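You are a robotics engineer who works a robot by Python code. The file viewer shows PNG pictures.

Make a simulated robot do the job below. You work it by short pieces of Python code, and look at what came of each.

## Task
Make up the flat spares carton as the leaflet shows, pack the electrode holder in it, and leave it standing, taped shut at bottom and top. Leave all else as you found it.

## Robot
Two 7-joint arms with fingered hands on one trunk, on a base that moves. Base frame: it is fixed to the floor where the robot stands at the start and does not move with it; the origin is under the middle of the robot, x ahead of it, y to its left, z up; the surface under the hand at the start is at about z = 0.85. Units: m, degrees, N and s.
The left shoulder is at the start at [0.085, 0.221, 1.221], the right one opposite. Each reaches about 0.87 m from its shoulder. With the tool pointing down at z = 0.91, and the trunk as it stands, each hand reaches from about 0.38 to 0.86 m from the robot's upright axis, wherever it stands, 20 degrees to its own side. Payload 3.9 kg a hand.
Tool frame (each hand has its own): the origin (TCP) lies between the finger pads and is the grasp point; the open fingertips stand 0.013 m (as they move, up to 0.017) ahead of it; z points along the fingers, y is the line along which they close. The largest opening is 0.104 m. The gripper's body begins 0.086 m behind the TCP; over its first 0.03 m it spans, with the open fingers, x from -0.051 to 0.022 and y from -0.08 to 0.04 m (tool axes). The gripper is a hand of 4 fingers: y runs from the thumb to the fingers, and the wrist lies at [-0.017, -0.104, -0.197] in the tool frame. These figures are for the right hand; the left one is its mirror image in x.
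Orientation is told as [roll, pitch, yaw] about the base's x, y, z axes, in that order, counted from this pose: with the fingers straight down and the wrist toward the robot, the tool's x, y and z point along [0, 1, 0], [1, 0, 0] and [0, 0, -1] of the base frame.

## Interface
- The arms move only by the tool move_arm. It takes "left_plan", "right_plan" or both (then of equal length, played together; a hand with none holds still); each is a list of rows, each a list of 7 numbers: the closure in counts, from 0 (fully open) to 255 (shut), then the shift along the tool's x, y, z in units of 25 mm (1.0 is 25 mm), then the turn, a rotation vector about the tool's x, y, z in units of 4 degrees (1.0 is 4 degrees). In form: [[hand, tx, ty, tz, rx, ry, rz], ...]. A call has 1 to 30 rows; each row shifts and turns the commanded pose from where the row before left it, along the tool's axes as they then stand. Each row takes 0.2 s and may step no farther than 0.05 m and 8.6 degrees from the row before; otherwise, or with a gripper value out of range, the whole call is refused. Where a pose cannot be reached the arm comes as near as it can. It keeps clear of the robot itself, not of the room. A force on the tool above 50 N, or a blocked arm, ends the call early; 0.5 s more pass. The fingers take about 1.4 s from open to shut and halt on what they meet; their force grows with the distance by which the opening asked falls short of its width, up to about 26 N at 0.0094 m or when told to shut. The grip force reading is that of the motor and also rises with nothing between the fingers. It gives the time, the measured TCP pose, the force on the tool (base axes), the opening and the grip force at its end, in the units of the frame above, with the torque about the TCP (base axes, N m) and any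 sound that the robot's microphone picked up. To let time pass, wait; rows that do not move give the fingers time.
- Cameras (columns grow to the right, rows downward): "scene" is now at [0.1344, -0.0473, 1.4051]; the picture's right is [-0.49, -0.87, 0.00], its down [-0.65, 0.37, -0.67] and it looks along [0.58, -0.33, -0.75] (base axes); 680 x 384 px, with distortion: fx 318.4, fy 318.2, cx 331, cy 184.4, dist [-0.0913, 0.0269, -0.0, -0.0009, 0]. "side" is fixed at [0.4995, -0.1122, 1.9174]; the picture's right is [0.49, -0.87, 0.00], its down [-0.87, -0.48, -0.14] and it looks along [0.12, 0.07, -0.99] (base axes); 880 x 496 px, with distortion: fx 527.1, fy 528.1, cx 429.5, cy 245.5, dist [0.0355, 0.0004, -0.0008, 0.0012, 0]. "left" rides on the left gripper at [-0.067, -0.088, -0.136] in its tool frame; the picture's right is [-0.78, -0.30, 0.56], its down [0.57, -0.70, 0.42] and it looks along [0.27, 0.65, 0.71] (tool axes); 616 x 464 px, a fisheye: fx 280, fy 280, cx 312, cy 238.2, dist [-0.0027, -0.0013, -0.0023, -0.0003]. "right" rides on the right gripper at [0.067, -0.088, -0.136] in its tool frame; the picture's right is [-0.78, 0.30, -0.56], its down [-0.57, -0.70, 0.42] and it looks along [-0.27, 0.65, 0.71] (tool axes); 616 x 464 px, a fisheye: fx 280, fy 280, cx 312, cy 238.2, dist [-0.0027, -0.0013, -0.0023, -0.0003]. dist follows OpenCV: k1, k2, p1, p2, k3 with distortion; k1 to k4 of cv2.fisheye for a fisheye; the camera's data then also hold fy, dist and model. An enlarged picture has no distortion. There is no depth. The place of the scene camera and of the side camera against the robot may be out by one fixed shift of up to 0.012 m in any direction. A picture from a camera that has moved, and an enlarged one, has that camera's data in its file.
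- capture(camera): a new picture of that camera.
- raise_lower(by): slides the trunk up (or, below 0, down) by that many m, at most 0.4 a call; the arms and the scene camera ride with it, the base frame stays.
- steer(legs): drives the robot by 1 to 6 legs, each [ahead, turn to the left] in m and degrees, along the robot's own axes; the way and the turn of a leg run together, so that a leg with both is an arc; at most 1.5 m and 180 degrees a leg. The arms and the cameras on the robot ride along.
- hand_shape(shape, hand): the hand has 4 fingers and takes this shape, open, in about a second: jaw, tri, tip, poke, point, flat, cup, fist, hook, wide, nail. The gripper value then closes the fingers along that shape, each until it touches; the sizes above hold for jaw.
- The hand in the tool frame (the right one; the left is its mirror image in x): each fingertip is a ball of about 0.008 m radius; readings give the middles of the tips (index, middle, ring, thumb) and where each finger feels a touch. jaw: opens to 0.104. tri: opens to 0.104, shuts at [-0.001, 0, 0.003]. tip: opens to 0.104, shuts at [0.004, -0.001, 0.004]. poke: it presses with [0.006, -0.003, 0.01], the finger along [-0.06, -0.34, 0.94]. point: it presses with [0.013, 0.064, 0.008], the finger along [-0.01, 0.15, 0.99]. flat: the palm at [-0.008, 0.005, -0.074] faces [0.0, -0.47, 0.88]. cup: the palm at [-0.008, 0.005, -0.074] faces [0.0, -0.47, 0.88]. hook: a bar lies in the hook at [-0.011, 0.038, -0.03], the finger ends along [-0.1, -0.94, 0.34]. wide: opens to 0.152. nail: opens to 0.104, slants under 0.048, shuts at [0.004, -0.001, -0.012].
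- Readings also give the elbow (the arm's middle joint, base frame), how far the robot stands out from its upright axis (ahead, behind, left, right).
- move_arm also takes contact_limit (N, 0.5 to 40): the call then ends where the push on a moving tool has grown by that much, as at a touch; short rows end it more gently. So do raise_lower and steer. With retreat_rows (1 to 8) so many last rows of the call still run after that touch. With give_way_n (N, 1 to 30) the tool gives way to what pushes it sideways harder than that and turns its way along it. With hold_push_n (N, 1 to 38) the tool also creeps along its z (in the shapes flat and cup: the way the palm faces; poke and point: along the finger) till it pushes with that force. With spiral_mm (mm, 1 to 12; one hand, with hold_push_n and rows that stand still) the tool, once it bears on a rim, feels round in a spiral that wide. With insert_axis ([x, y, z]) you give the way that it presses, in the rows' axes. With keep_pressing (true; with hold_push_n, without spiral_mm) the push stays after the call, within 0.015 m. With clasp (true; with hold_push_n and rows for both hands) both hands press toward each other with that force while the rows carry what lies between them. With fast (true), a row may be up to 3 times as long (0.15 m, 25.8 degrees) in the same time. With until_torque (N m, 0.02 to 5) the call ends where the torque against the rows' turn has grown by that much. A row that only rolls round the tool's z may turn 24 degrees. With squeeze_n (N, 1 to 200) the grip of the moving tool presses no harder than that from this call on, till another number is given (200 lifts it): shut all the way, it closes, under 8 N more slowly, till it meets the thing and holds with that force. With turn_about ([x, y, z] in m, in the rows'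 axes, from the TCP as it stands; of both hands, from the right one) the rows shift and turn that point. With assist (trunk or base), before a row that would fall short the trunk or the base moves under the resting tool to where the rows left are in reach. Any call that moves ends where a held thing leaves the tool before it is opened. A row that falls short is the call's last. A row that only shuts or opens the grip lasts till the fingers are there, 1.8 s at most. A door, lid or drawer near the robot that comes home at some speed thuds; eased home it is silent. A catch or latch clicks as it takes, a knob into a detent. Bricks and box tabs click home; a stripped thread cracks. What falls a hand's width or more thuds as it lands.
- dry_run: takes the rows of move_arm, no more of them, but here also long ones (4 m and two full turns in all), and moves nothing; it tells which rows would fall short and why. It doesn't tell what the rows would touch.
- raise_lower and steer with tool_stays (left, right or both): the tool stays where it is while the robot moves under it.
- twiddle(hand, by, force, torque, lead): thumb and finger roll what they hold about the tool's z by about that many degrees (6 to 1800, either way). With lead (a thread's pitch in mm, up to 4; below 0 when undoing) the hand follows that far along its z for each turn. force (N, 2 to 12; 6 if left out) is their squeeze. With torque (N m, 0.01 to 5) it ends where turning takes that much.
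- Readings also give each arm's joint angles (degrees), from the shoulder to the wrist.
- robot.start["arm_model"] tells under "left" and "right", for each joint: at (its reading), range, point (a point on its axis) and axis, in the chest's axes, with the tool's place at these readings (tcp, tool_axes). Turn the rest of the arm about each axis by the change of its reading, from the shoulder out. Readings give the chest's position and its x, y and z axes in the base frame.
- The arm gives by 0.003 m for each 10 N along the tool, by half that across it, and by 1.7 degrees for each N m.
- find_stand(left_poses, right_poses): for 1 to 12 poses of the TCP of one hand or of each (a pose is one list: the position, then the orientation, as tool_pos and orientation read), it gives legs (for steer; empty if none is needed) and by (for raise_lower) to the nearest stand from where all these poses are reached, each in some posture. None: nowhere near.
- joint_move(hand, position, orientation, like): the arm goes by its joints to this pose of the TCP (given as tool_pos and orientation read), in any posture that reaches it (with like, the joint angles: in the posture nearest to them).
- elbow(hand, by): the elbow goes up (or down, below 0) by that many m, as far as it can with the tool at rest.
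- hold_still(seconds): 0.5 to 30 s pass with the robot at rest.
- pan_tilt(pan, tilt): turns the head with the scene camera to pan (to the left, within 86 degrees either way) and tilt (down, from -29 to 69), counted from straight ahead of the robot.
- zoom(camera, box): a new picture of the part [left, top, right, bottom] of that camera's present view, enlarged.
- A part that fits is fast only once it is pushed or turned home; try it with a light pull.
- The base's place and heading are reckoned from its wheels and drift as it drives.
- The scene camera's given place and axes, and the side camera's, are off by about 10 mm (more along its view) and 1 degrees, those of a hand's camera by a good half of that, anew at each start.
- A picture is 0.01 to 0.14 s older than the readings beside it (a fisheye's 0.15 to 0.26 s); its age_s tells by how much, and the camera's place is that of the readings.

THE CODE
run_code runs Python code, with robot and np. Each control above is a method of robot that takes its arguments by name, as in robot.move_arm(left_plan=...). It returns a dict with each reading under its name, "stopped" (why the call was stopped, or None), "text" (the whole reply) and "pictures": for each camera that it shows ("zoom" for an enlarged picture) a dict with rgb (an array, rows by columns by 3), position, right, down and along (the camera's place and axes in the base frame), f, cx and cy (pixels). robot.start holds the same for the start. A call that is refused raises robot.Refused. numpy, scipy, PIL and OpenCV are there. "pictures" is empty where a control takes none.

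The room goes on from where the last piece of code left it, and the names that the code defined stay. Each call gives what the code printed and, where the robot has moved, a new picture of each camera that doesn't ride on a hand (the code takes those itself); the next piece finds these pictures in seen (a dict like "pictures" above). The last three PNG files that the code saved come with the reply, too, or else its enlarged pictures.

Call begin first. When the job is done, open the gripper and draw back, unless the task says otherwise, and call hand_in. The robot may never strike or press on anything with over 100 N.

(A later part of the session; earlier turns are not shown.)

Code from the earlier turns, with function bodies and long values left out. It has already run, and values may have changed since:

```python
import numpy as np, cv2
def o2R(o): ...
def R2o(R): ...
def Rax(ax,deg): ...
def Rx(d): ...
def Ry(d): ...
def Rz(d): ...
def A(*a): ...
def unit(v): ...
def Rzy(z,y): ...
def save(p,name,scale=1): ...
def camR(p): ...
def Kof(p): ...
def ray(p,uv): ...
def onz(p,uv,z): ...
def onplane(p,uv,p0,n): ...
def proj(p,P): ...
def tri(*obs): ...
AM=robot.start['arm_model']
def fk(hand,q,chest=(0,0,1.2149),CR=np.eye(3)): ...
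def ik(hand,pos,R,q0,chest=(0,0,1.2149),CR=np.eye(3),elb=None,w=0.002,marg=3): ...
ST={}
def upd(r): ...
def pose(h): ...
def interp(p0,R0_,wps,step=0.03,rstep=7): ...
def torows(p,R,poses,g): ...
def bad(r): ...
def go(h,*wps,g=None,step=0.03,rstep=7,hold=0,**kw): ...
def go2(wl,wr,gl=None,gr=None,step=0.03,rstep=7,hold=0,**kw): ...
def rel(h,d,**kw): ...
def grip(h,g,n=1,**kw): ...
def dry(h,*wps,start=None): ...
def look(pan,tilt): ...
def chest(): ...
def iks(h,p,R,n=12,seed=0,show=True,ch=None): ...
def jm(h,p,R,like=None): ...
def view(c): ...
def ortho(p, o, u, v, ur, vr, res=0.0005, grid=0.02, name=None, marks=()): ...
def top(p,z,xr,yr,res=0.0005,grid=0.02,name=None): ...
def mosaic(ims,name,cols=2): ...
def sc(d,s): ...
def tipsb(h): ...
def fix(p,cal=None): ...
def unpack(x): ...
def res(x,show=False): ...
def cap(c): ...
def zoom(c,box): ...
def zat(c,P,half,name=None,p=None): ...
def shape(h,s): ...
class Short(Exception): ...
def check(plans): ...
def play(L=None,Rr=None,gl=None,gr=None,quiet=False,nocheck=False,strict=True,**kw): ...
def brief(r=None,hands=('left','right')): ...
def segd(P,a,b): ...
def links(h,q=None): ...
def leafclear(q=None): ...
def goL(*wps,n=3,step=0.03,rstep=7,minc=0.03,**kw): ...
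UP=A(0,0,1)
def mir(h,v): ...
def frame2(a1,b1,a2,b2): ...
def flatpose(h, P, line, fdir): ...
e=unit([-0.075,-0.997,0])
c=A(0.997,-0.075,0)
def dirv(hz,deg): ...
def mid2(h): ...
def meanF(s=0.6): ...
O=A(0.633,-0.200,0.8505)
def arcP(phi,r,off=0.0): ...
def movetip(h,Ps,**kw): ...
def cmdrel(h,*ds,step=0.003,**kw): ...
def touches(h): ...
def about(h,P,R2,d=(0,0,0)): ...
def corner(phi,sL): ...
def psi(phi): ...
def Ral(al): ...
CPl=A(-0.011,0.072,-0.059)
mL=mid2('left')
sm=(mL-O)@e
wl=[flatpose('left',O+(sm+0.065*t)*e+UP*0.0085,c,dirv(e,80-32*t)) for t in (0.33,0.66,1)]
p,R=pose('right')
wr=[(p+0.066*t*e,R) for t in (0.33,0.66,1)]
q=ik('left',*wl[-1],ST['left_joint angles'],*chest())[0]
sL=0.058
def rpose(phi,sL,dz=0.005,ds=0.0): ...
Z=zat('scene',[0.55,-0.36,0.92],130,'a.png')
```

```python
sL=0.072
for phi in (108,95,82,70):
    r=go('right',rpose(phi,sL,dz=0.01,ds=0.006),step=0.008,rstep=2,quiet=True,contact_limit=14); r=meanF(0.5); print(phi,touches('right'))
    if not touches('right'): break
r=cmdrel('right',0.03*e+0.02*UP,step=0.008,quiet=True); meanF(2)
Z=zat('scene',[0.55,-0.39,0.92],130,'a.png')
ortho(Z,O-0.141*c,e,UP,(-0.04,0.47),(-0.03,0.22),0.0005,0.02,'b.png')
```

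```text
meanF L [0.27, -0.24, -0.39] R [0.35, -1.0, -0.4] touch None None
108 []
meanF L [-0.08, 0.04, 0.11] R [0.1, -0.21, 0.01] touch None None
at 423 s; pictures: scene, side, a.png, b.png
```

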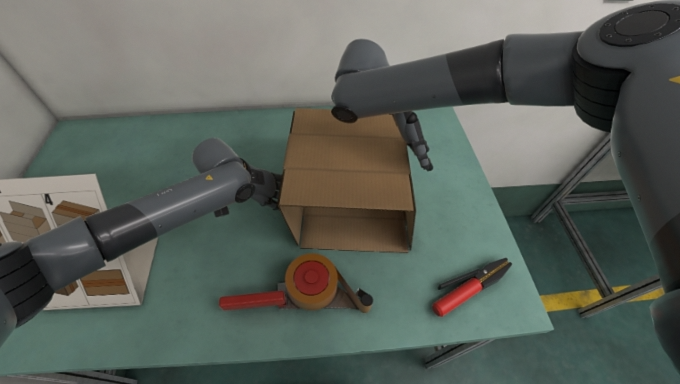

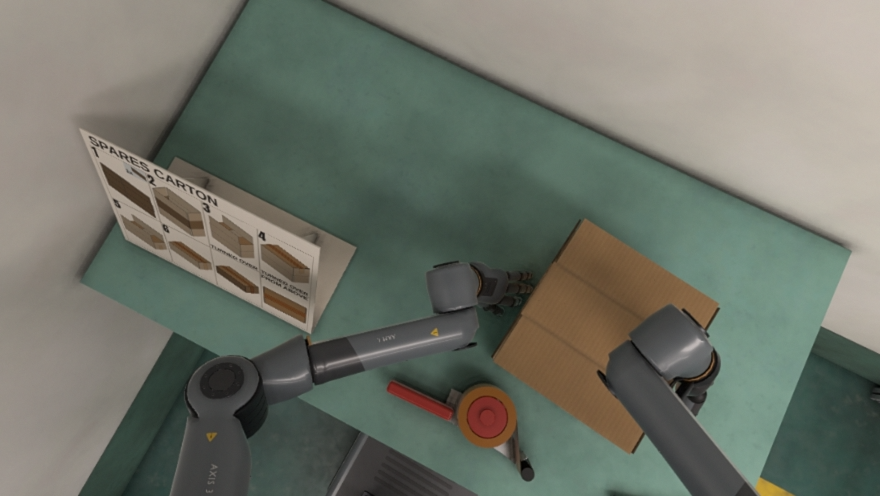

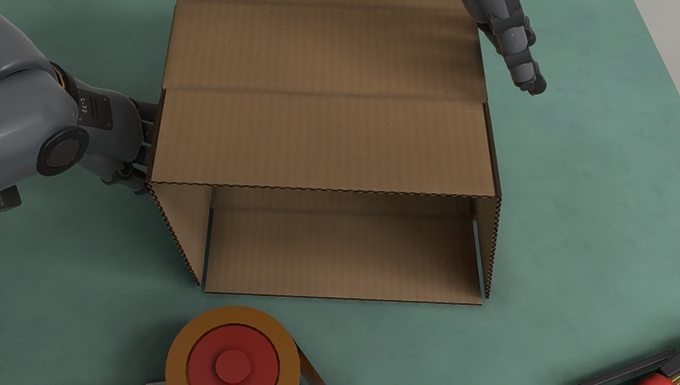

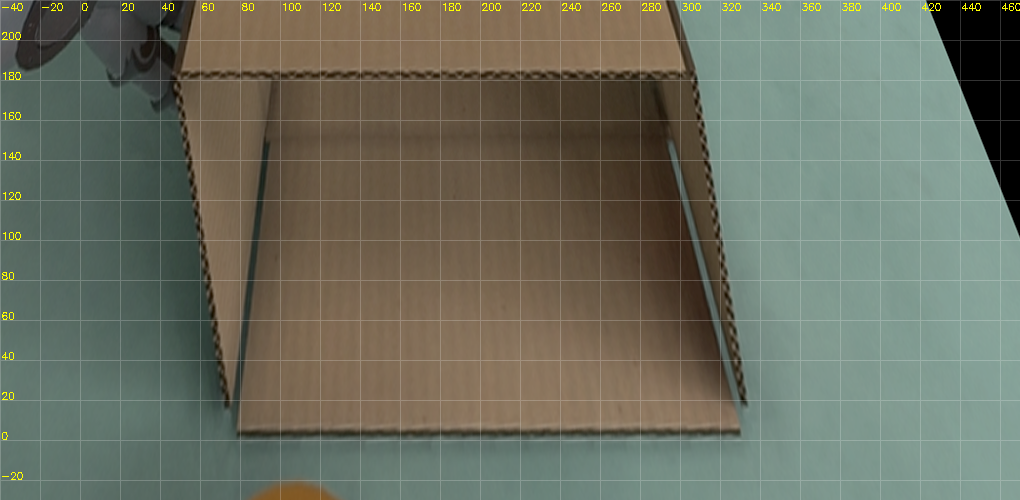

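```python
O2=O+0.074*e
r=go('right',flatpose('right',O2+0.33*e+UP*0.17,c,dirv(-e,80)),flatpose('right',O2+0.30*e+UP*0.06,c,dirv(-e,48)),flatpose('right',O2+0.274*e+UP*0.013,c,dirv(-e,48)),step=0.02,rstep=5)
r=goL(flatpose('left',O2-0.05*e+UP*0.03,c,dirv(e,48)),flatpose('left',O2-0.06*e+UP*0.15,c,dirv(e,48)),flatpose('left',O2-0.04*e+UP*0.15,c,dirv(e,48)),step=0.02)
def endview(name='b.png',o=None):
    Z=zat('scene',[0.55,-0.40,0.92],130)
    return ortho(Z,O-0.141*c,e,UP,(-0.0,0.47),(-0.03,0.22),0.0006,0.02,name)
i0=endview(None)
r=go('left',flatpose('left',O2+0.025*e+UP*0.148,c,dirv(e,48)),step=0.005,contact_limit=8); meanF()
i1=endview(None)
r=go('left',flatpose('left',O2-0.04*e+UP*0.15,c,dirv(e,48)),step=0.008); meanF(1)
i2=endview(None); mosaic([i0,i1,i2],'a.png',2)
```

```text
t=427.3 stopped=None
 right p=[0.5701, -0.6404, 0.8729] o=[-16.6, 17.0, 65.4] F=[-1.4, 0.5, 0.7] T=[-0.02, 0.0, -0.01] gap=0.0 gf=0.2 q=[60.6, 68.5, -104.3, 93.9, 66.8, -18.9, -18.1] elb=[0.2822, -0.7622, 1.3299]
t=431.3 stopped=None
 left p=[0.6113, -0.1379, 1.0097] o=[16.6, 16.9, -73.7] F=[0.4, 0.3, -0.4] T=[-0.01, -0.05, -0.01] gap=0.096 gf=0.0 q=[41.4, 52.6, -51.7, 102.9, 59.8, -63.9, -29.2] elb=[0.2784, 0.1044, 1.2442]
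  | right_touch: [-, [-0.0068, 0.1153, -0.0193], -, -]
clear [np.float64(0.19), np.float64(0.097), np.float64(0.156), np.float64(0.166)]
t=434.4 stopped=None
 left p=[0.6053, -0.1962, 1.0087] o=[17.0, 16.9, -73.8] F=[0.4, 0.8, -0.5] T=[0.04, -0.02, -0.03] gap=0.096 gf=0.0 q=[43.9, 45.7, -55.1, 102.6, 53.8, -66.1, -22.5] elb=[0.2967, 0.0744, 1.2302]
  | left_touch: [-, [0.0069, 0.1143, -0.0175], -, -]
  | right_touch: [-, [-0.0068, 0.1105, -0.025], -, -]
meanF L [-0.07, 0.85, -0.26] R [-0.12, -0.21, -0.26] touch [None, [0.0067, 0.1143, -0.018], None, None] [None, [-0.007, 0.1098, -0.0248], None, None]
t=437.2 stopped=None
 left p=[0.611, -0.1361, 1.0104] o=[17.0, 16.8, -73.8] F=[-0.3, 0.6, 0.7] T=[-0.03, -0.04, -0.01] gap=0.0 gf=0.1 q=[41.5, 52.9, -52.4, 103.1, 59.5, -63.1, -29.0] elb=[0.2798, 0.106, 1.2459]
meanF L [-0.01, 0.02, -0.18] R [-0.03, 0.19, 0.14] touch None None
at 438 s; pictures: scene, side, a.png
```

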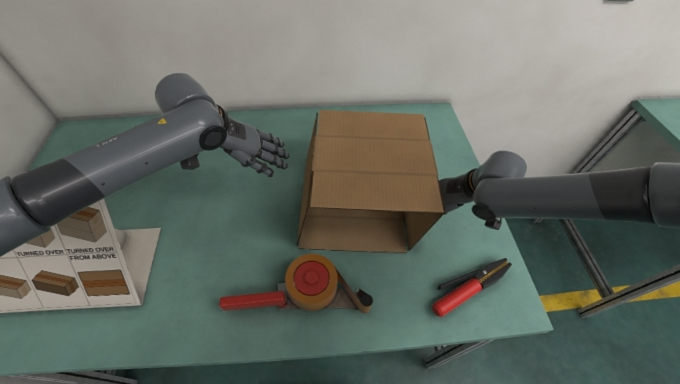

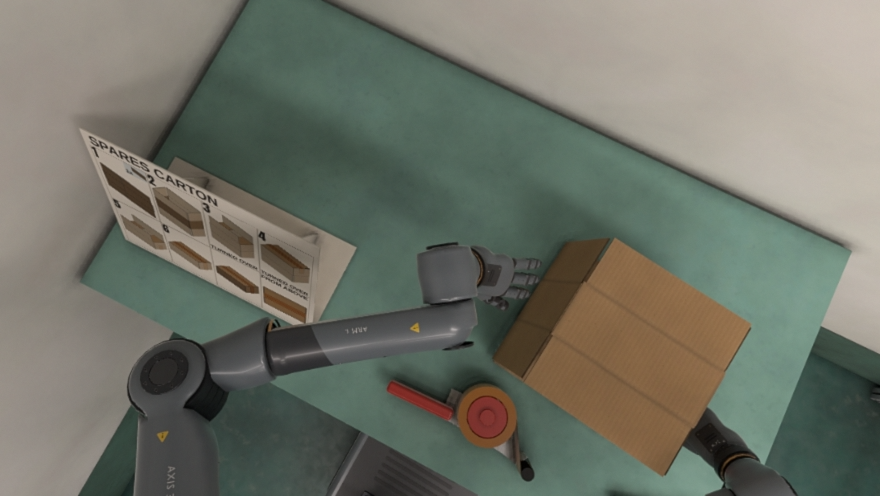

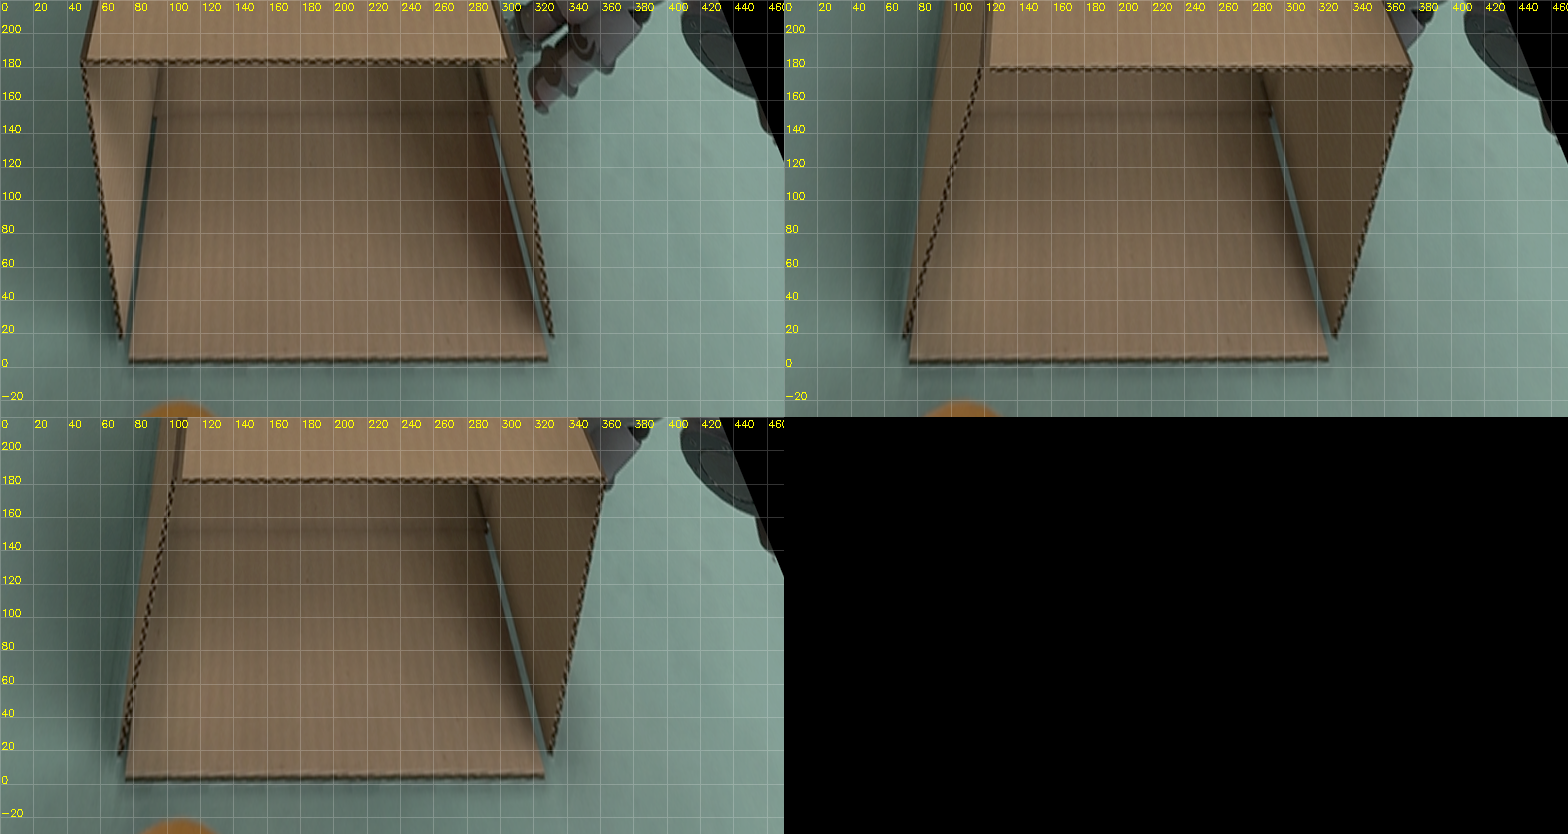

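```python
O2=O+0.072*e
r=goL(flatpose('left',O2-0.04*e+UP*0.04,c,dirv(e,55)),flatpose('left',O2-0.011*e+UP*0.014,c,dirv(e,55)),step=0.02)
r=go('right',flatpose('right',O2+0.33*e+UP*0.04,c,dirv(-e,48)),flatpose('right',O2+0.33*e+UP*0.15,c,dirv(-e,48)),flatpose('right',O2+0.305*e+UP*0.15,c,dirv(-e,48)),step=0.02,rstep=5)
r=go('right',flatpose('right',O2+0.267*e+UP*0.15,c,dirv(-e,48)),step=0.004,contact_limit=8); meanF()
i1=endview(None)
r=go('right',flatpose('right',O2+0.32*e+UP*0.15,c,dirv(-e,48)),step=0.008); meanF(2)
i2=endview(None); mosaic([i1,i2],'a.png',2)
```

```text
t=441.0 stopped=None
 left p=[0.6086, -0.1625, 0.886] o=[19.2, 23.7, -72.8] F=[0.3, 0.9, -0.9] T=[-0.02, -0.04, 0.09] gap=0.0 gf=0.0 q=[39.6, 38.4, -63.4, 86.0, 43.5, -56.7, -26.0] elb=[0.2884, 0.0465, 1.1907]
  | left_touch: [[-0.0216, 0.1047, -0.0228], [0.0068, 0.1141, -0.018], -, -]
  | right_touch: [-, [-0.0072, 0.1101, -0.0246], -, -]
clear [np.float64(0.161), np.float64(0.093), np.float64(0.178), np.float64(0.21)]
t=443.8 stopped=None
 right p=[0.5694, -0.6694, 1.0123] o=[-16.4, 16.6, 65.0] F=[0.1, 0.2, -0.3] T=[-0.02, -0.01, 0.01] gap=0.0 gf=0.1 q=[75.2, 86.7, -102.8, 109.5, 87.0, -30.9, -33.5] elb=[0.2305, -0.7871, 1.4188]
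t=446.3 stopped=None
 right p=[0.5735, -0.6326, 1.0105] o=[-16.7, 17.0, 64.9] F=[0.5, 0.3, -0.3] T=[0.03, 0.0, -0.04] gap=0.0 gf=0.0 q=[75.1, 83.5, -102.3, 111.5, 78.8, -32.0, -23.3] elb=[0.2452, -0.7882, 1.4095]
  | left_touch: [-, [0.0071, 0.1142, -0.0179], -, -]
meanF L [0.09, 0.5, -0.4] R [0.28, 0.25, 0.04] touch [None, [0.0069, 0.1135, -0.0181], None, None] None
t=449.0 stopped=None
 right p=[0.5677, -0.6864, 1.0093] o=[-16.9, 16.8, 65.1] F=[-1.0, -0.6, 0.6] T=[0.0, -0.01, 0.0] gap=0.0 gf=0.0 q=[75.0, 87.5, -103.2, 108.2, 89.3, -30.3, -37.4] elb=[0.2279, -0.7918, 1.4169]
meanF L [0.12, 0.3, 0.03] R [0.13, 0.07, -0.07] touch None None
at 451 s; pictures: scene, side, a.png
```

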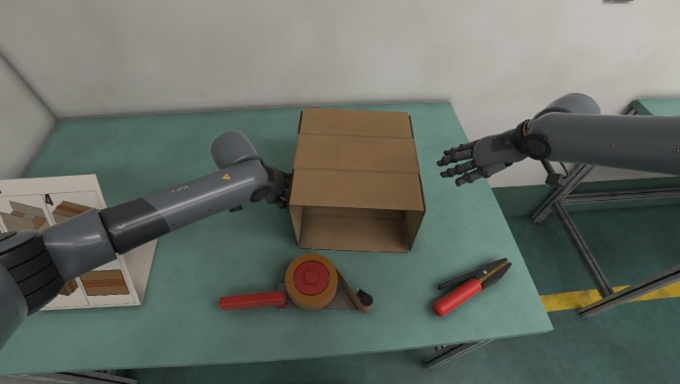

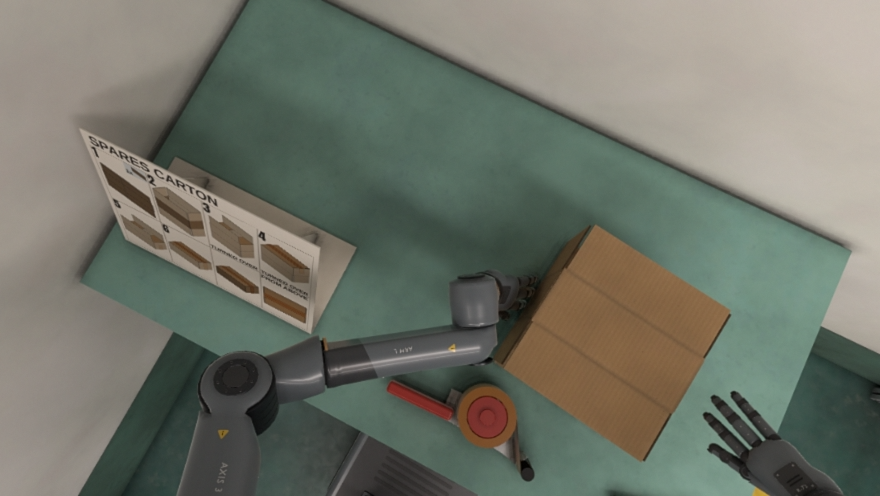

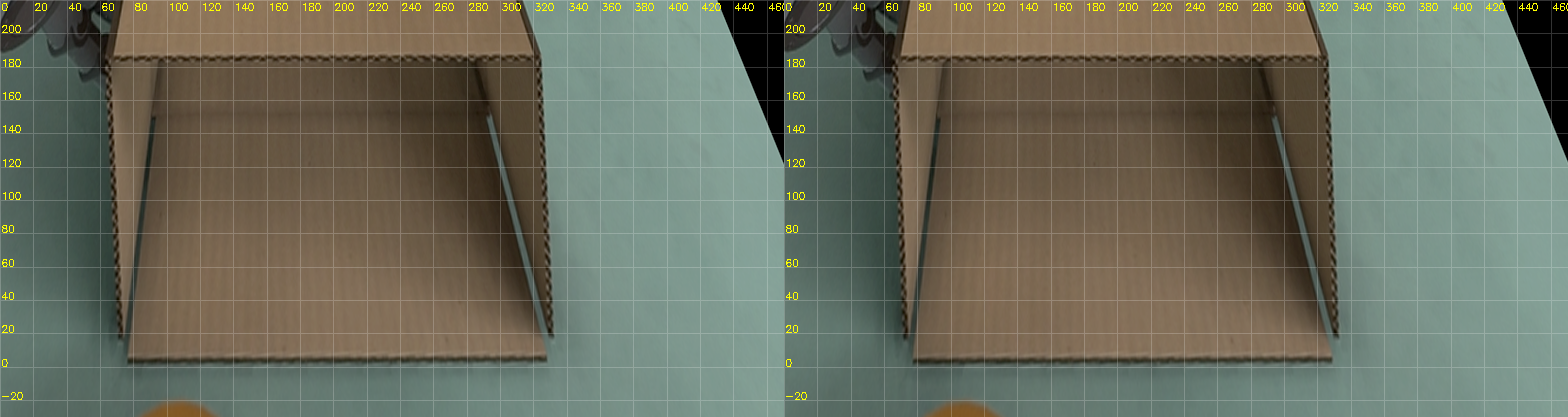

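```python
r=goL(flatpose('left',O2-0.05*e+UP*0.04,c,dirv(e,55)),flatpose('left',O2-0.08*e+UP*0.2,c,dirv(e,55)),(A(0.62,-0.12,1.2),o2R([0,-10,-20])))
r=go('right',(A(0.56,-0.70,1.15),o2R([0,-10,40])))
def gunR(t,th):
    a=np.radians(th); h=np.cos(a)*t+np.sin(a)*UP; v=-np.sin(a)*t+np.cos(a)*UP; return np.array([h,v,np.cross(h,v)]).T
def gunpath(Ht,ths=(130,115,100,75,42,60),tail=0.05):
    u0=0.13+0.012
    return [(-u0,Ht-tail,ths[0]),(-u0,Ht,ths[1]),(-0.13,Ht+0.012,ths[2]+5),(-0.05,Ht+0.012,ths[2]),(0.05,Ht+0.012,ths[2]),(0.13,Ht+0.012,ths[3]),(u0,Ht,(ths[3]+ths[4])/2),(u0,Ht-tail-0.02,ths[4]),(u0,Ht-tail-0.02,ths[5])]
def trypath(Cb,az,Ht,cz,bx=0.019,show=False,**kw):
    t=A(np.cos(np.radians(az)),np.sin(np.radians(az)),0); ch=(A(bx,-0.315,cz),np.eye(3)); q=A(20,45,-10,80,40,-40,-20); rg=np.array(AM['right']['range']); worst=999; out=[]
    for u,z,th in gunpath(Ht,**kw):
        R=gunR(t,th); p=A(Cb[0],Cb[1],z)+u*t+R@A(0.205,0.031,0)
        q,ep,eo,pts=ik('right',p,R,q,*ch,w=0.01); m=np.min(np.minimum(q-rg[:,0],rg[:,1]-q)) if ep<0.002 and eo<1 else -ep*1000-eo
        worst=min(worst,m); out.append(pts[5])
        if show: print(round(u,3),round(z,3),th,'m %.0f'%m,q.round(0),'elb',pts[3].round(2),'wr',pts[5].round(2))
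    return round(worst),np.round(min(o[0] for o in out),2)
for az in (120,135,150):
    for Cb in ((0.58,-0.42),(0.64,-0.42),(0.62,-0.5)):
        print(az,Cb,trypath(Cb,az,1.045,1.45),trypath(Cb,az,0.958,1.38))
trypath((0.62,-0.45),135,1.045,1.45,show=True)
```

```text
t=457.4 stopped=None
 left p=[0.6179, -0.12, 1.2006] o=[-0.5, -10.4, -19.9] F=[0.0, -0.3, 0.3] T=[0.0, -0.03, -0.02] gap=0.0 gf=0.0 q=[31.6, 62.5, -26.6, 122.6, 49.4, -65.6, 34.5] elb=[0.2322, 0.1473, 1.2618]
clear [np.float64(0.239), np.float64(0.185), np.float64(0.205), np.float64(0.253)]
t=459.2 stopped=None
 right p=[0.5608, -0.6984, 1.1522] o=[-0.2, -10.1, 40.0] F=[-0.7, -0.6, 0.0] T=[0.0, 0.03, -0.02] gap=0.0 gf=0.0 q=[75.4, 107.2, -88.2, 109.4, 136.1, -32.7, -46.3] elb=[0.1387, -0.8074, 1.4558]
120 (0.58, -0.42) (-11, np.float64(0.24)) (-15, np.float64(0.24))
120 (0.64, -0.42) (-15, np.float64(0.3)) (-19, np.float64(0.3))
120 (0.62, -0.5) (-18, np.float64(0.28)) (3, np.float64(0.28))
135 (0.58, -0.42) (3, np.float64(0.21)) (3, np.float64(0.21))
135 (0.64, -0.42) (-5, np.float64(0.27)) (3, np.float64(0.27))
135 (0.62, -0.5) (10, np.float64(0.25)) (14, np.float64(0.25))
150 (0.58, -0.42) (6, np.float64(0.2)) (9, np.float64(0.2))
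150 (0.64, -0.42) (-37, np.float64(0.26)) (-42, np.float64(0.26))
150 (0.62, -0.5) (-38, np.float64(0.24)) (-44, np.float64(0.24))
-0.142 0.995 130 m 40 [ 40.  17.  20.  47.  54. -37.  67.] elb [ 0.31 -0.61  1.26] wr [ 0.63 -0.74  1.19]
-0.142 1.045 115 m 32 [ 29.   9.  19.  77.  38. -38.  73.] elb [ 0.26 -0.58  1.22] wr [ 0.59 -0.7   1.25]
-0.13 1.057 105 m 27 [ 22.   4.  16.  89.  33. -35.  71.] elb [ 0.23 -0.56  1.19] wr [ 0.56 -0.67  1.26]
-0.05 1.057 100 m 15 [  9.  -8.   9. 107.  21. -35.  70.] elb [ 0.16 -0.5   1.17] wr [ 0.49 -0.6   1.26]
0.05 1.057 100 m 3 [ -7. -20.  -5. 119.   9. -33.  69.] elb [ 0.09 -0.44  1.18] wr [ 0.42 -0.53  1.26]
0.13 1.057 75 m 6 [-37. -17. -37. 125.  -5.  -1.  53.] elb [-0.04 -0.42  1.21] wr [ 0.3  -0.41  1.22]
0.142 1.045 58.5 m 12 [-41. -11. -43. 117.  -9.  20.  43.] elb [-0.07 -0.45  1.22] wr [ 0.27 -0.37  1.17]
0.142 0.975 42 m 15 [-33.  -8. -39.  93.  -9.  47.  33.] elb [-0.04 -0.47  1.2 ] wr [ 0.25 -0.36  1.05]
0.142 0.975 60 m 13 [-36. -10. -38. 105.  -4.  29.  44.] elb [-0.05 -0.46  1.2 ] wr [ 0.27 -0.38  1.1 ]
at 459 s; pictures: scene, side
```

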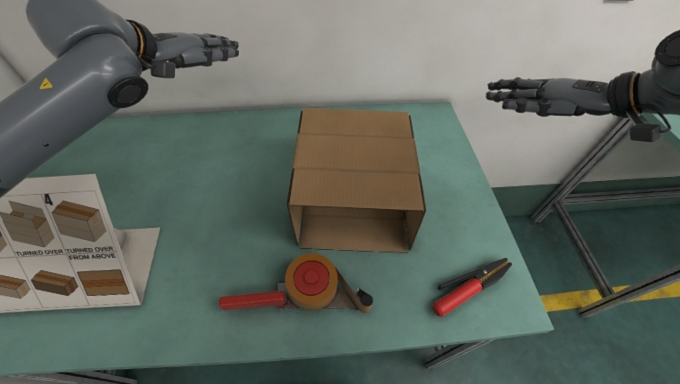

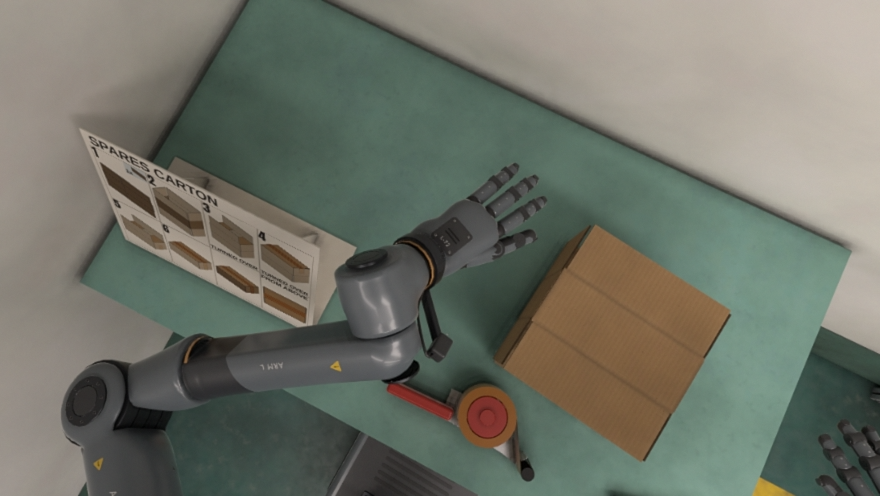

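```python
shape('right','jaw')
GH=unit([-0.088,0.996,0]); GV=A(GH[1],-GH[0],0); GR0=A(0.3469,-0.4057,0.878); RG0=np.array([GH,GV,np.cross(GH,GV)]).T
PG=GR0+0.205*GH+0.031*GV; print(PG,R2o(RG0))
o=iks('right',PG+A(0,0,-0.008),RG0,n=8); o2=iks('right',A(0.45,-0.42,1.13),RG0,n=8)
```

```text
[ 0.3597 -0.1988  0.878 ] [0.     0.     5.0492]
  marg 32 [ 22.  14. -87.  97. -15. -83.  91.] elb [ 0.21 -0.57  1.1 ]
  marg 31 [ 37.  16. -98.  99.  -4. -84. 105.] elb [ 0.27 -0.57  1.13]
  marg 29 [  1.   6. -72.  93. -32. -75.  73.] elb [ 0.1  -0.53  1.07]
  marg 20 [-13.  -3. -62.  91. -44. -67.  61.] elb [ 0.04 -0.49  1.08]
  marg 19 [-14.  -4. -61.  90. -45. -66.  60.] elb [ 0.03 -0.49  1.08]
  marg 7 [  -3.  -16.  -29.  136.  -27. -102.    4.] elb [ 0.1  -0.44  1.09]
  marg 7 [  -1.   -8.  -30.  137.  -21. -104.   11.] elb [ 0.11 -0.48  1.08]
  marg 5 [   2.    1.  -31.  139.  -15. -106.   19.] elb [ 0.12 -0.52  1.07]
  marg 5 [   3.    6.  -32.  139.  -11. -106.   23.] elb [ 0.13 -0.55  1.08]
  marg 3 [   6.   14.  -33.  141.   -5. -106.   31.] elb [ 0.14 -0.59  1.08]
at 460 s; pictures: scene, side
```

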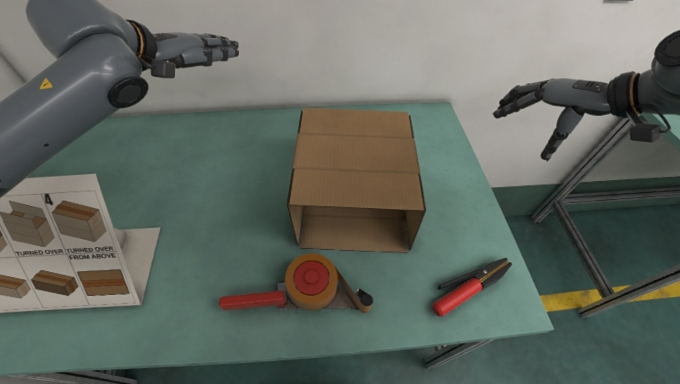

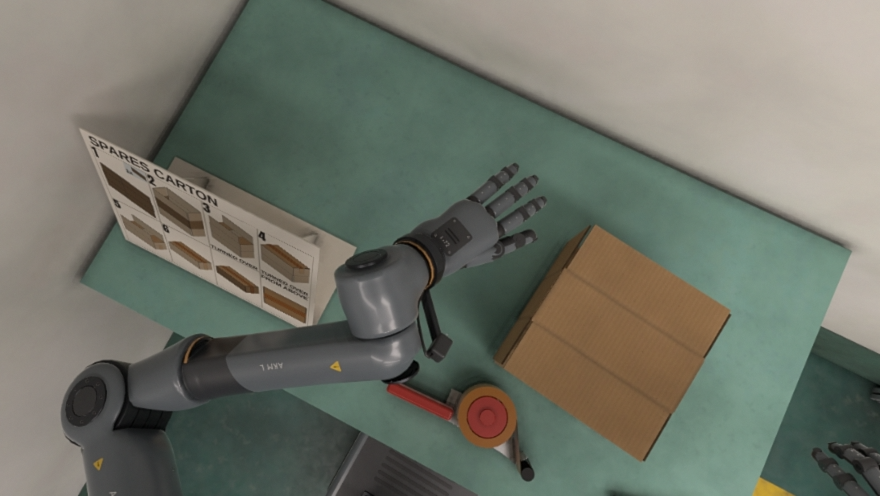

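```python
r=jm('right',[0.52,-0.60,1.15],o2R([0,-10,10]),[10,45,-25,125,10,-70,45])
r=go('right',(A(0.46,-0.30,1.09),RG0),(A(0.41,-0.21,1.06),RG0),(PG+A(0,0,0.075),RG0),g=70)
upd(robot.hold_still(seconds=0.5)); V=cap('right'); save(V,'a.png')
top(V,0.893,(0.30,0.47),(-0.30,-0.08),0.0003,0.02,'b.png')
```

```text
t=463.3 stopped=None
 right p=[0.5213, -0.5994, 1.1498] o=[0.2, -10.3, 9.8] F=[0.5, 0.2, -0.9] T=[-0.01, 0.06, 0.01] gap=0.104 gf=0.0 q=[-7.2, 55.2, 0.8, 138.2, 38.6, -68.4, 29.1] elb=[0.0862, -0.7725, 1.1966]
t=467.6 stopped=None
 right p=[0.3562, -0.2006, 0.9533] o=[-0.2, 0.1, 5.3] F=[-0.3, 0.0, -0.2] T=[0.03, -0.02, -0.04] gap=0.0763 gf=0.1 q=[23.4, 14.1, -83.5, 109.9, -13.0, -94.3, 84.6] elb=[0.2162, -0.5688, 1.1021]
at 468 s; pictures: scene, side, a.png, b.png
```

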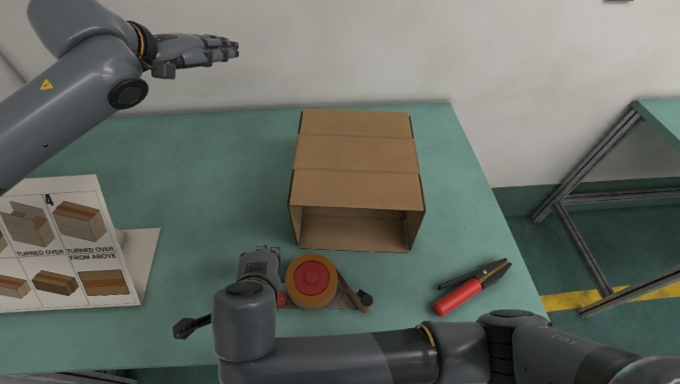

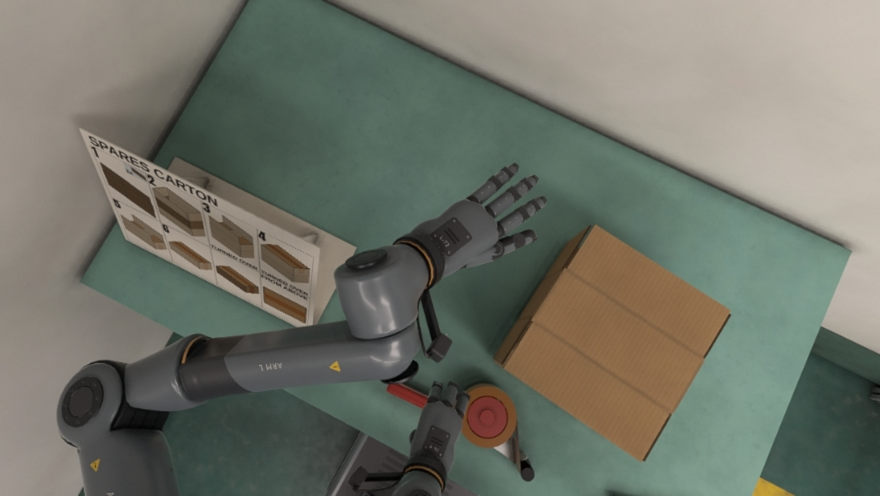

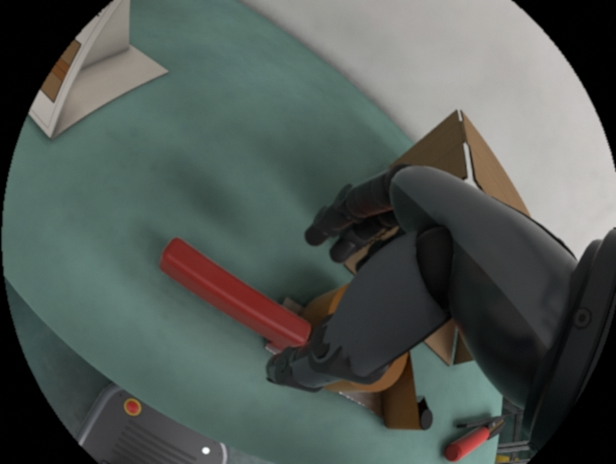

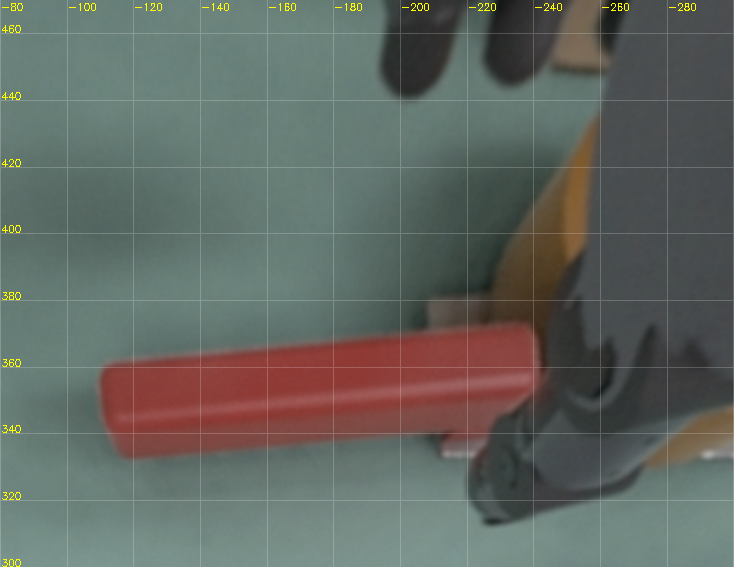

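```python
PG=GR0+0.213*GH+0.031*GV
r=go('right',(PG+A(0,0,0.04),RG0),g=130,quiet=True)
r=go('right',(PG+A(0,0,0.03),RG0),g=130,quiet=True)
r=go('right',(PG+A(0,0,-0.005),RG0),step=0.005,contact_limit=4)
r=grip('right',255,squeeze_n=200); print(ST['right_fingertips'])
GRASP0=pose('right'); V0=cap('right')
r=rel('right',[0,0,0.025],step=0.004); r=meanF(1.5); print(r['right_torque'],ST['right_fingertips'],ST['right_gripper_force'])
V1=cap('right'); mosaic([V0,V1],'a.png')
zat('scene',[0.37,-0.28,0.88],110,'b.png')
```

```text
t=471.8 stopped=None
 right p=[0.3601, -0.1922, 0.8705] o=[0.1, 0.1, 4.9] F=[0.5, -0.3, -0.7] T=[0.0, 0.01, 0.03] gap=0.0505 gf=0.0 q=[21.9, 12.2, -87.0, 95.3, -15.7, -82.5, 91.1] elb=[0.2041, -0.563, 1.097]
t=473.7 stopped=None
 right p=[0.3602, -0.1923, 0.8701] o=[0.0, 0.1, 5.0] F=[0.0, 0.4, -0.4] T=[0.0, -0.02, 0.13] gap=0.0162 gf=25.5 q=[21.9, 12.2, -87.0, 95.3, -15.7, -82.4, 91.0] elb=[0.2026, -0.5603, 1.1013]
  | left_mean force: [0.12, 0.04, -0.09]
  | right_mean force: [0.62, 0.34, 0.22]
  | right_touch: [[0.008, 0.0098, 0.0036], [-0.0109, 0.0097, 0.004], [-0.0303, 0.0102, 0.0008], [0.0001, -0.0114, 0.0028]]
[[0.008, 0.0153, 0.0033], [-0.0115, 0.0159, 0.0042], [-0.0306, 0.0162, 0.0012], [0.0005, -0.0165, 0.0033]]
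t=475.5 stopped=None
 right p=[0.3595, -0.1906, 0.8962] o=[0.1, 0.0, 5.1] F=[0.3, 0.0, -2.8] T=[0.18, 0.11, 0.07] gap=0.0149 gf=25.6 q=[22.8, 12.5, -86.1, 99.6, -14.6, -86.1, 89.2] elb=[0.2092, -0.5608, 1.1011]
  | right_touch: [[0.0081, 0.0101, 0.0037], [-0.0108, 0.01, 0.0043], [-0.0309, 0.0116, 0.0009], [-0.0001, -0.0126, 0.0032]]
meanF L [0.16, -0.23, -0.06] R [0.3, -0.05, -3.03] touch None [[0.0083, 0.0097, 0.0022], [-0.011, 0.0102, 0.0035], [-0.031, 0.0108, 0.0006], [-0.0001, -0.0117, 0.003]]
[0.15, 0.09, 0.06] [[0.0078, 0.0144, 0.0045], [-0.0108, 0.0159, 0.004], [-0.0306, 0.0162, 0.0012], [0.0003, -0.0165, 0.0014]] 26.1
at 477 s; pictures: scene, side, a.png, b.png
```

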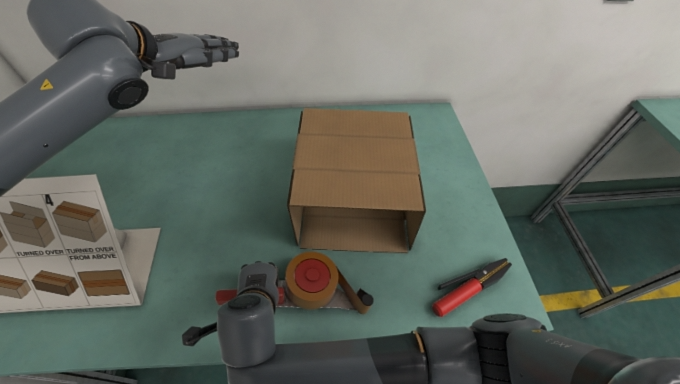

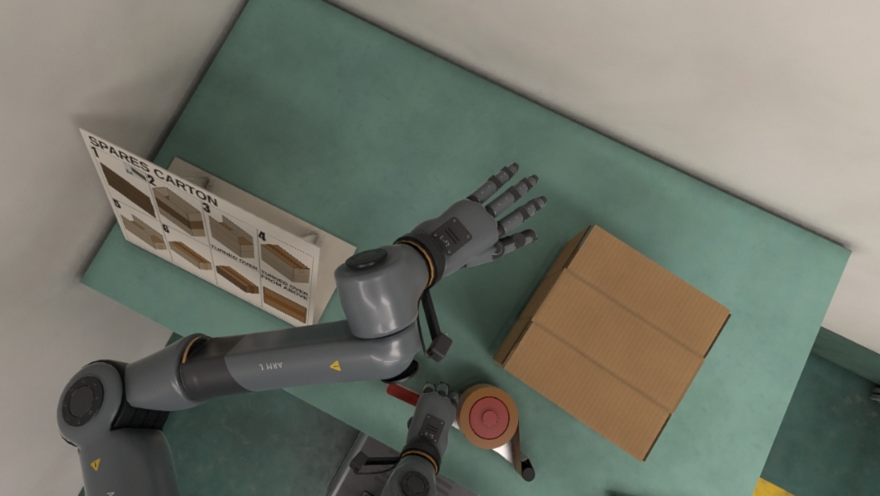

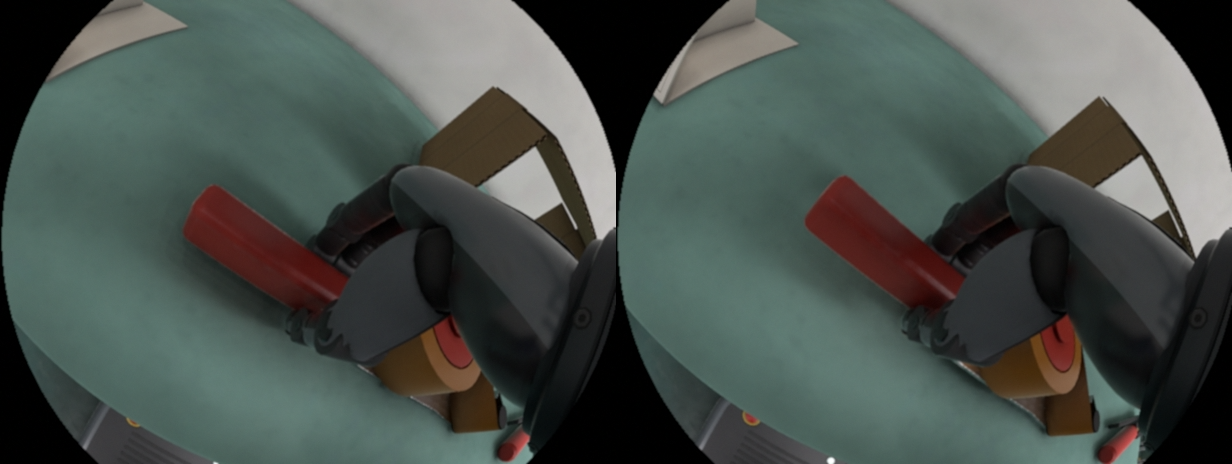

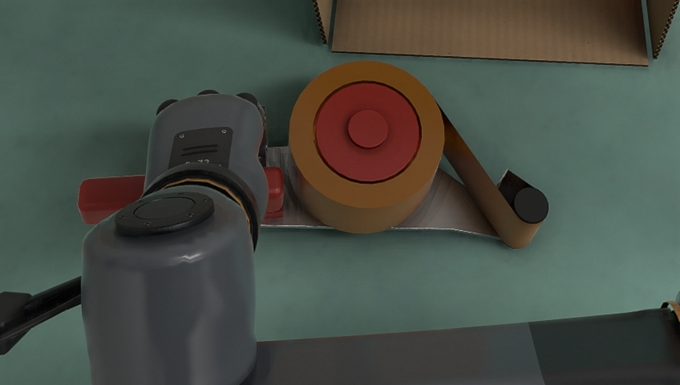

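```python
r=go('right',GRASP0,step=0.004)
r=grip('right',130)
r=rel('right',[0,0,0.06],step=0.015)
shape('right','hook')
NP=unit([0,-0.47,0.88]); FP=unit([0,0.88,0.47]); PALM=A(-0.008,0.005,-0.074)
def palmpose(P,xdir,ndir,h='right'):
    R=frame2(A(1,0,0),NP,xdir,ndir); return np.array(P,float)-R@mir(h,PALM),R
Hc=GR0+0.205*GH+0.031*GV
pp=palmpose(Hc-0.02*GV+UP*0.075,GH,-UP); print(pp[0],R2o(pp[1]))
r=go('right',pp,rstep=5)
print(tipsb('right'))
V=cap('right'); save(V,'a.png')
```

```text
t=478.7 stopped=None
 right p=[0.3594, -0.1918, 0.8714] o=[-0.6, 0.0, 4.9] F=[-0.2, 2.0, -0.4] T=[-0.05, -0.08, 0.1] gap=0.0151 gf=26.1 q=[22.1, 12.0, -87.0, 95.1, -15.5, -83.2, 90.8] elb=[0.2065, -0.5591, 1.0967]
  | right_touch: [[0.0078, 0.0107, 0.0041], [-0.011, 0.0099, 0.0039], [-0.0313, 0.0091, -0.0009], [-0.0006, -0.0117, 0.0032]]
t=480.3 stopped=None
 right p=[0.3603, -0.1952, 0.8695] o=[-0.1, 0.3, 5.0] F=[-0.3, 0.0, -0.2] T=[0.0, -0.04, 0.0] gap=0.0495 gf=0.1 q=[21.9, 12.5, -86.8, 95.5, -15.2, -82.5, 90.8] elb=[0.203, -0.5638, 1.0973]
  | left_mean force: [0.04, -0.06, -0.14]
  | right_mean force: [0.18, 0.7, 0.53]
t=481.5 stopped=None
 right p=[0.3602, -0.1934, 0.9305] o=[0.0, 0.3, 5.1] F=[-0.6, 0.9, -0.7] T=[0.04, 0.01, -0.01] gap=0.0495 gf=0.0 q=[23.0, 12.8, -83.9, 105.2, -13.3, -91.0, 86.0] elb=[0.2099, -0.5652, 1.096]
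[ 0.3694 -0.1899  0.8854] [  0.     -28.1063   5.0492]
t=484.8 stopped=None
 right p=[0.3679, -0.1894, 0.8862] o=[0.0, -28.4, 5.1] F=[0.4, 0.3, 0.6] T=[0.01, -0.02, 0.0] gap=0.0399 gf=0.0 q=[23.3, 11.2, -99.1, 85.3, -44.0, -85.8, 109.6] elb=[0.2081, -0.5547, 1.0942]
[[ 0.3891 -0.178   0.9166]
 [ 0.3973 -0.1976  0.913 ]
 [ 0.3922 -0.2208  0.9146]
 [ 0.3865 -0.1374  0.9448]]
at 485 s; pictures: scene, side, a.png
```

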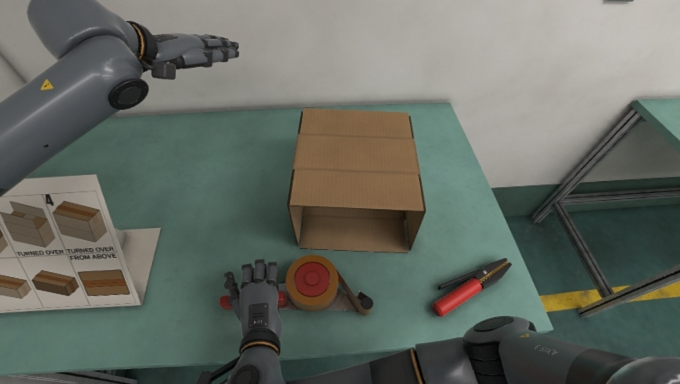

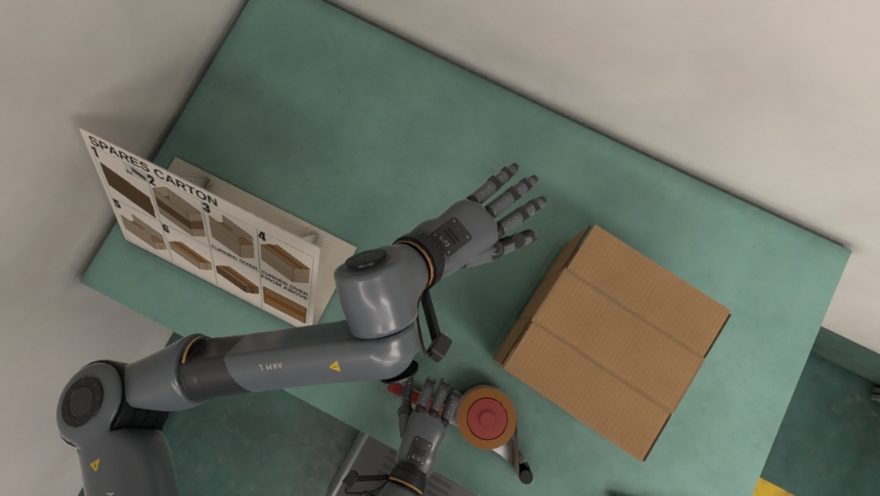

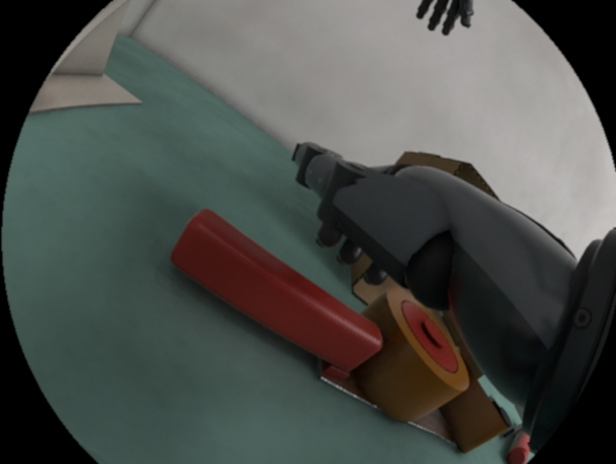

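```python
r=go('right',(A(0.40,-0.2,1.0),None),(A(0.46,-0.28,1.12),o2R([0,-30,20])))
look(0,45); C=cap('scene'); Pv=A(0.47,-0.32,1.2); xd=unit(C['position']-Pv)
pv=palmpose(Pv,xd,A(-0.5,0.7,-0.4)); print(R2o(pv[1]))
r=go('right',pv,rstep=6)
def handprofile(label):
    p,R=pose('right'); Z=zat('scene',p+R@PALM,130)
    im=ortho(Z,p+R@PALM+R@A(0.008,0,0),R@FP,-R@NP,(-0.08,0.10),(-0.08,0.05),0.0004,0.02); cv2.putText(im,label,(300,315),0,0.7,(255,255,255),2)
    T=np.array(ST['right_fingertips'])-PALM; print(label,np.c_[T[:,0],T@FP,T@NP].round(3).tolist()); return im
ims=[]
for g in (0,60,120,180,255):
    upd(robot.move_arm(right_plan=[[g,0,0,0,0,0,0]])); upd(robot.hold_still(seconds=0.6)); ims.append(handprofile('hook%d'%g))
shape('right','fist'); upd(robot.hold_still(seconds=0.6)); ims.append(handprofile('fist'))
shape('right','flat'); upd(robot.hold_still(seconds=0.6)); ims.append(handprofile('flat'))
shape('right','cup'); upd(robot.move_arm(right_plan=[[255,0,0,0,0,0,0]])); upd(robot.hold_still(seconds=0.6)); ims.append(handprofile('cup255'))
shape('right','jaw'); upd(robot.move_arm(right_plan=[[255,0,0,0,0,0,0]])); upd(robot.hold_still(seconds=0.6)); ims.append(handprofile('jaw255'))
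shape('right','jaw')
mosaic(ims,'a.png',3)
```

```text
t=487.3 stopped=None
 right p=[0.4618, -0.2827, 1.1191] o=[0.1, -29.7, 19.9] F=[-0.5, -0.1, -0.3] T=[0.0, 0.0, 0.03] gap=0.0399 gf=0.1 q=[35.8, 45.8, -78.3, 134.7, -23.1, -75.2, 82.1] elb=[0.2638, -0.7053, 1.1956]
[ 77.9893 -39.8639  18.7806]
t=491.3 stopped=None
 right p=[0.449, -0.2488, 1.1905] o=[78.2, -39.7, 18.4] F=[0.3, 0.1, 0.1] T=[-0.01, 0.02, 0.0] gap=0.0399 gf=0.0 q=[9.0, 37.2, -44.1, 109.8, -20.7, 28.0, 107.1] elb=[0.1554, -0.6931, 1.1286]
hook0 [[0.018, 0.053, 0.037], [-0.003, 0.059, 0.041], [-0.025, 0.052, 0.039], [0.058, 0.054, 0.009]]
hook60 [[0.018, 0.039, 0.037], [-0.003, 0.044, 0.041], [-0.024, 0.037, 0.039], [0.058, 0.052, 0.008]]
hook120 [[0.017, 0.027, 0.034], [-0.003, 0.03, 0.037], [-0.023, 0.025, 0.035], [0.058, 0.054, 0.009]]
hook180 [[0.017, 0.019, 0.029], [-0.003, 0.02, 0.031], [-0.024, 0.016, 0.029], [0.057, 0.054, 0.009]]
hook255 [[0.017, 0.007, 0.018], [-0.002, 0.007, 0.019], [-0.023, 0.004, 0.018], [0.05, 0.056, 0.005]]
fist [[0.015, -0.005, 0.032], [-0.003, -0.001, 0.021], [-0.022, -0.007, 0.017], [0.03, 0.046, 0.02]]
flat [[0.024, 0.103, 0.002], [-0.003, 0.114, 0.001], [-0.031, 0.104, 0.0], [0.048, 0.058, -0.0]]
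cup255 [[0.016, 0.039, 0.057], [-0.003, 0.047, 0.063], [-0.024, 0.042, 0.06], [0.062, 0.049, 0.019]]
jaw255 [[0.016, 0.035, 0.07], [-0.004, 0.034, 0.069], [-0.022, 0.034, 0.066], [0.007, 0.027, 0.07]]
at 515 s; pictures: scene, side, a.png
```

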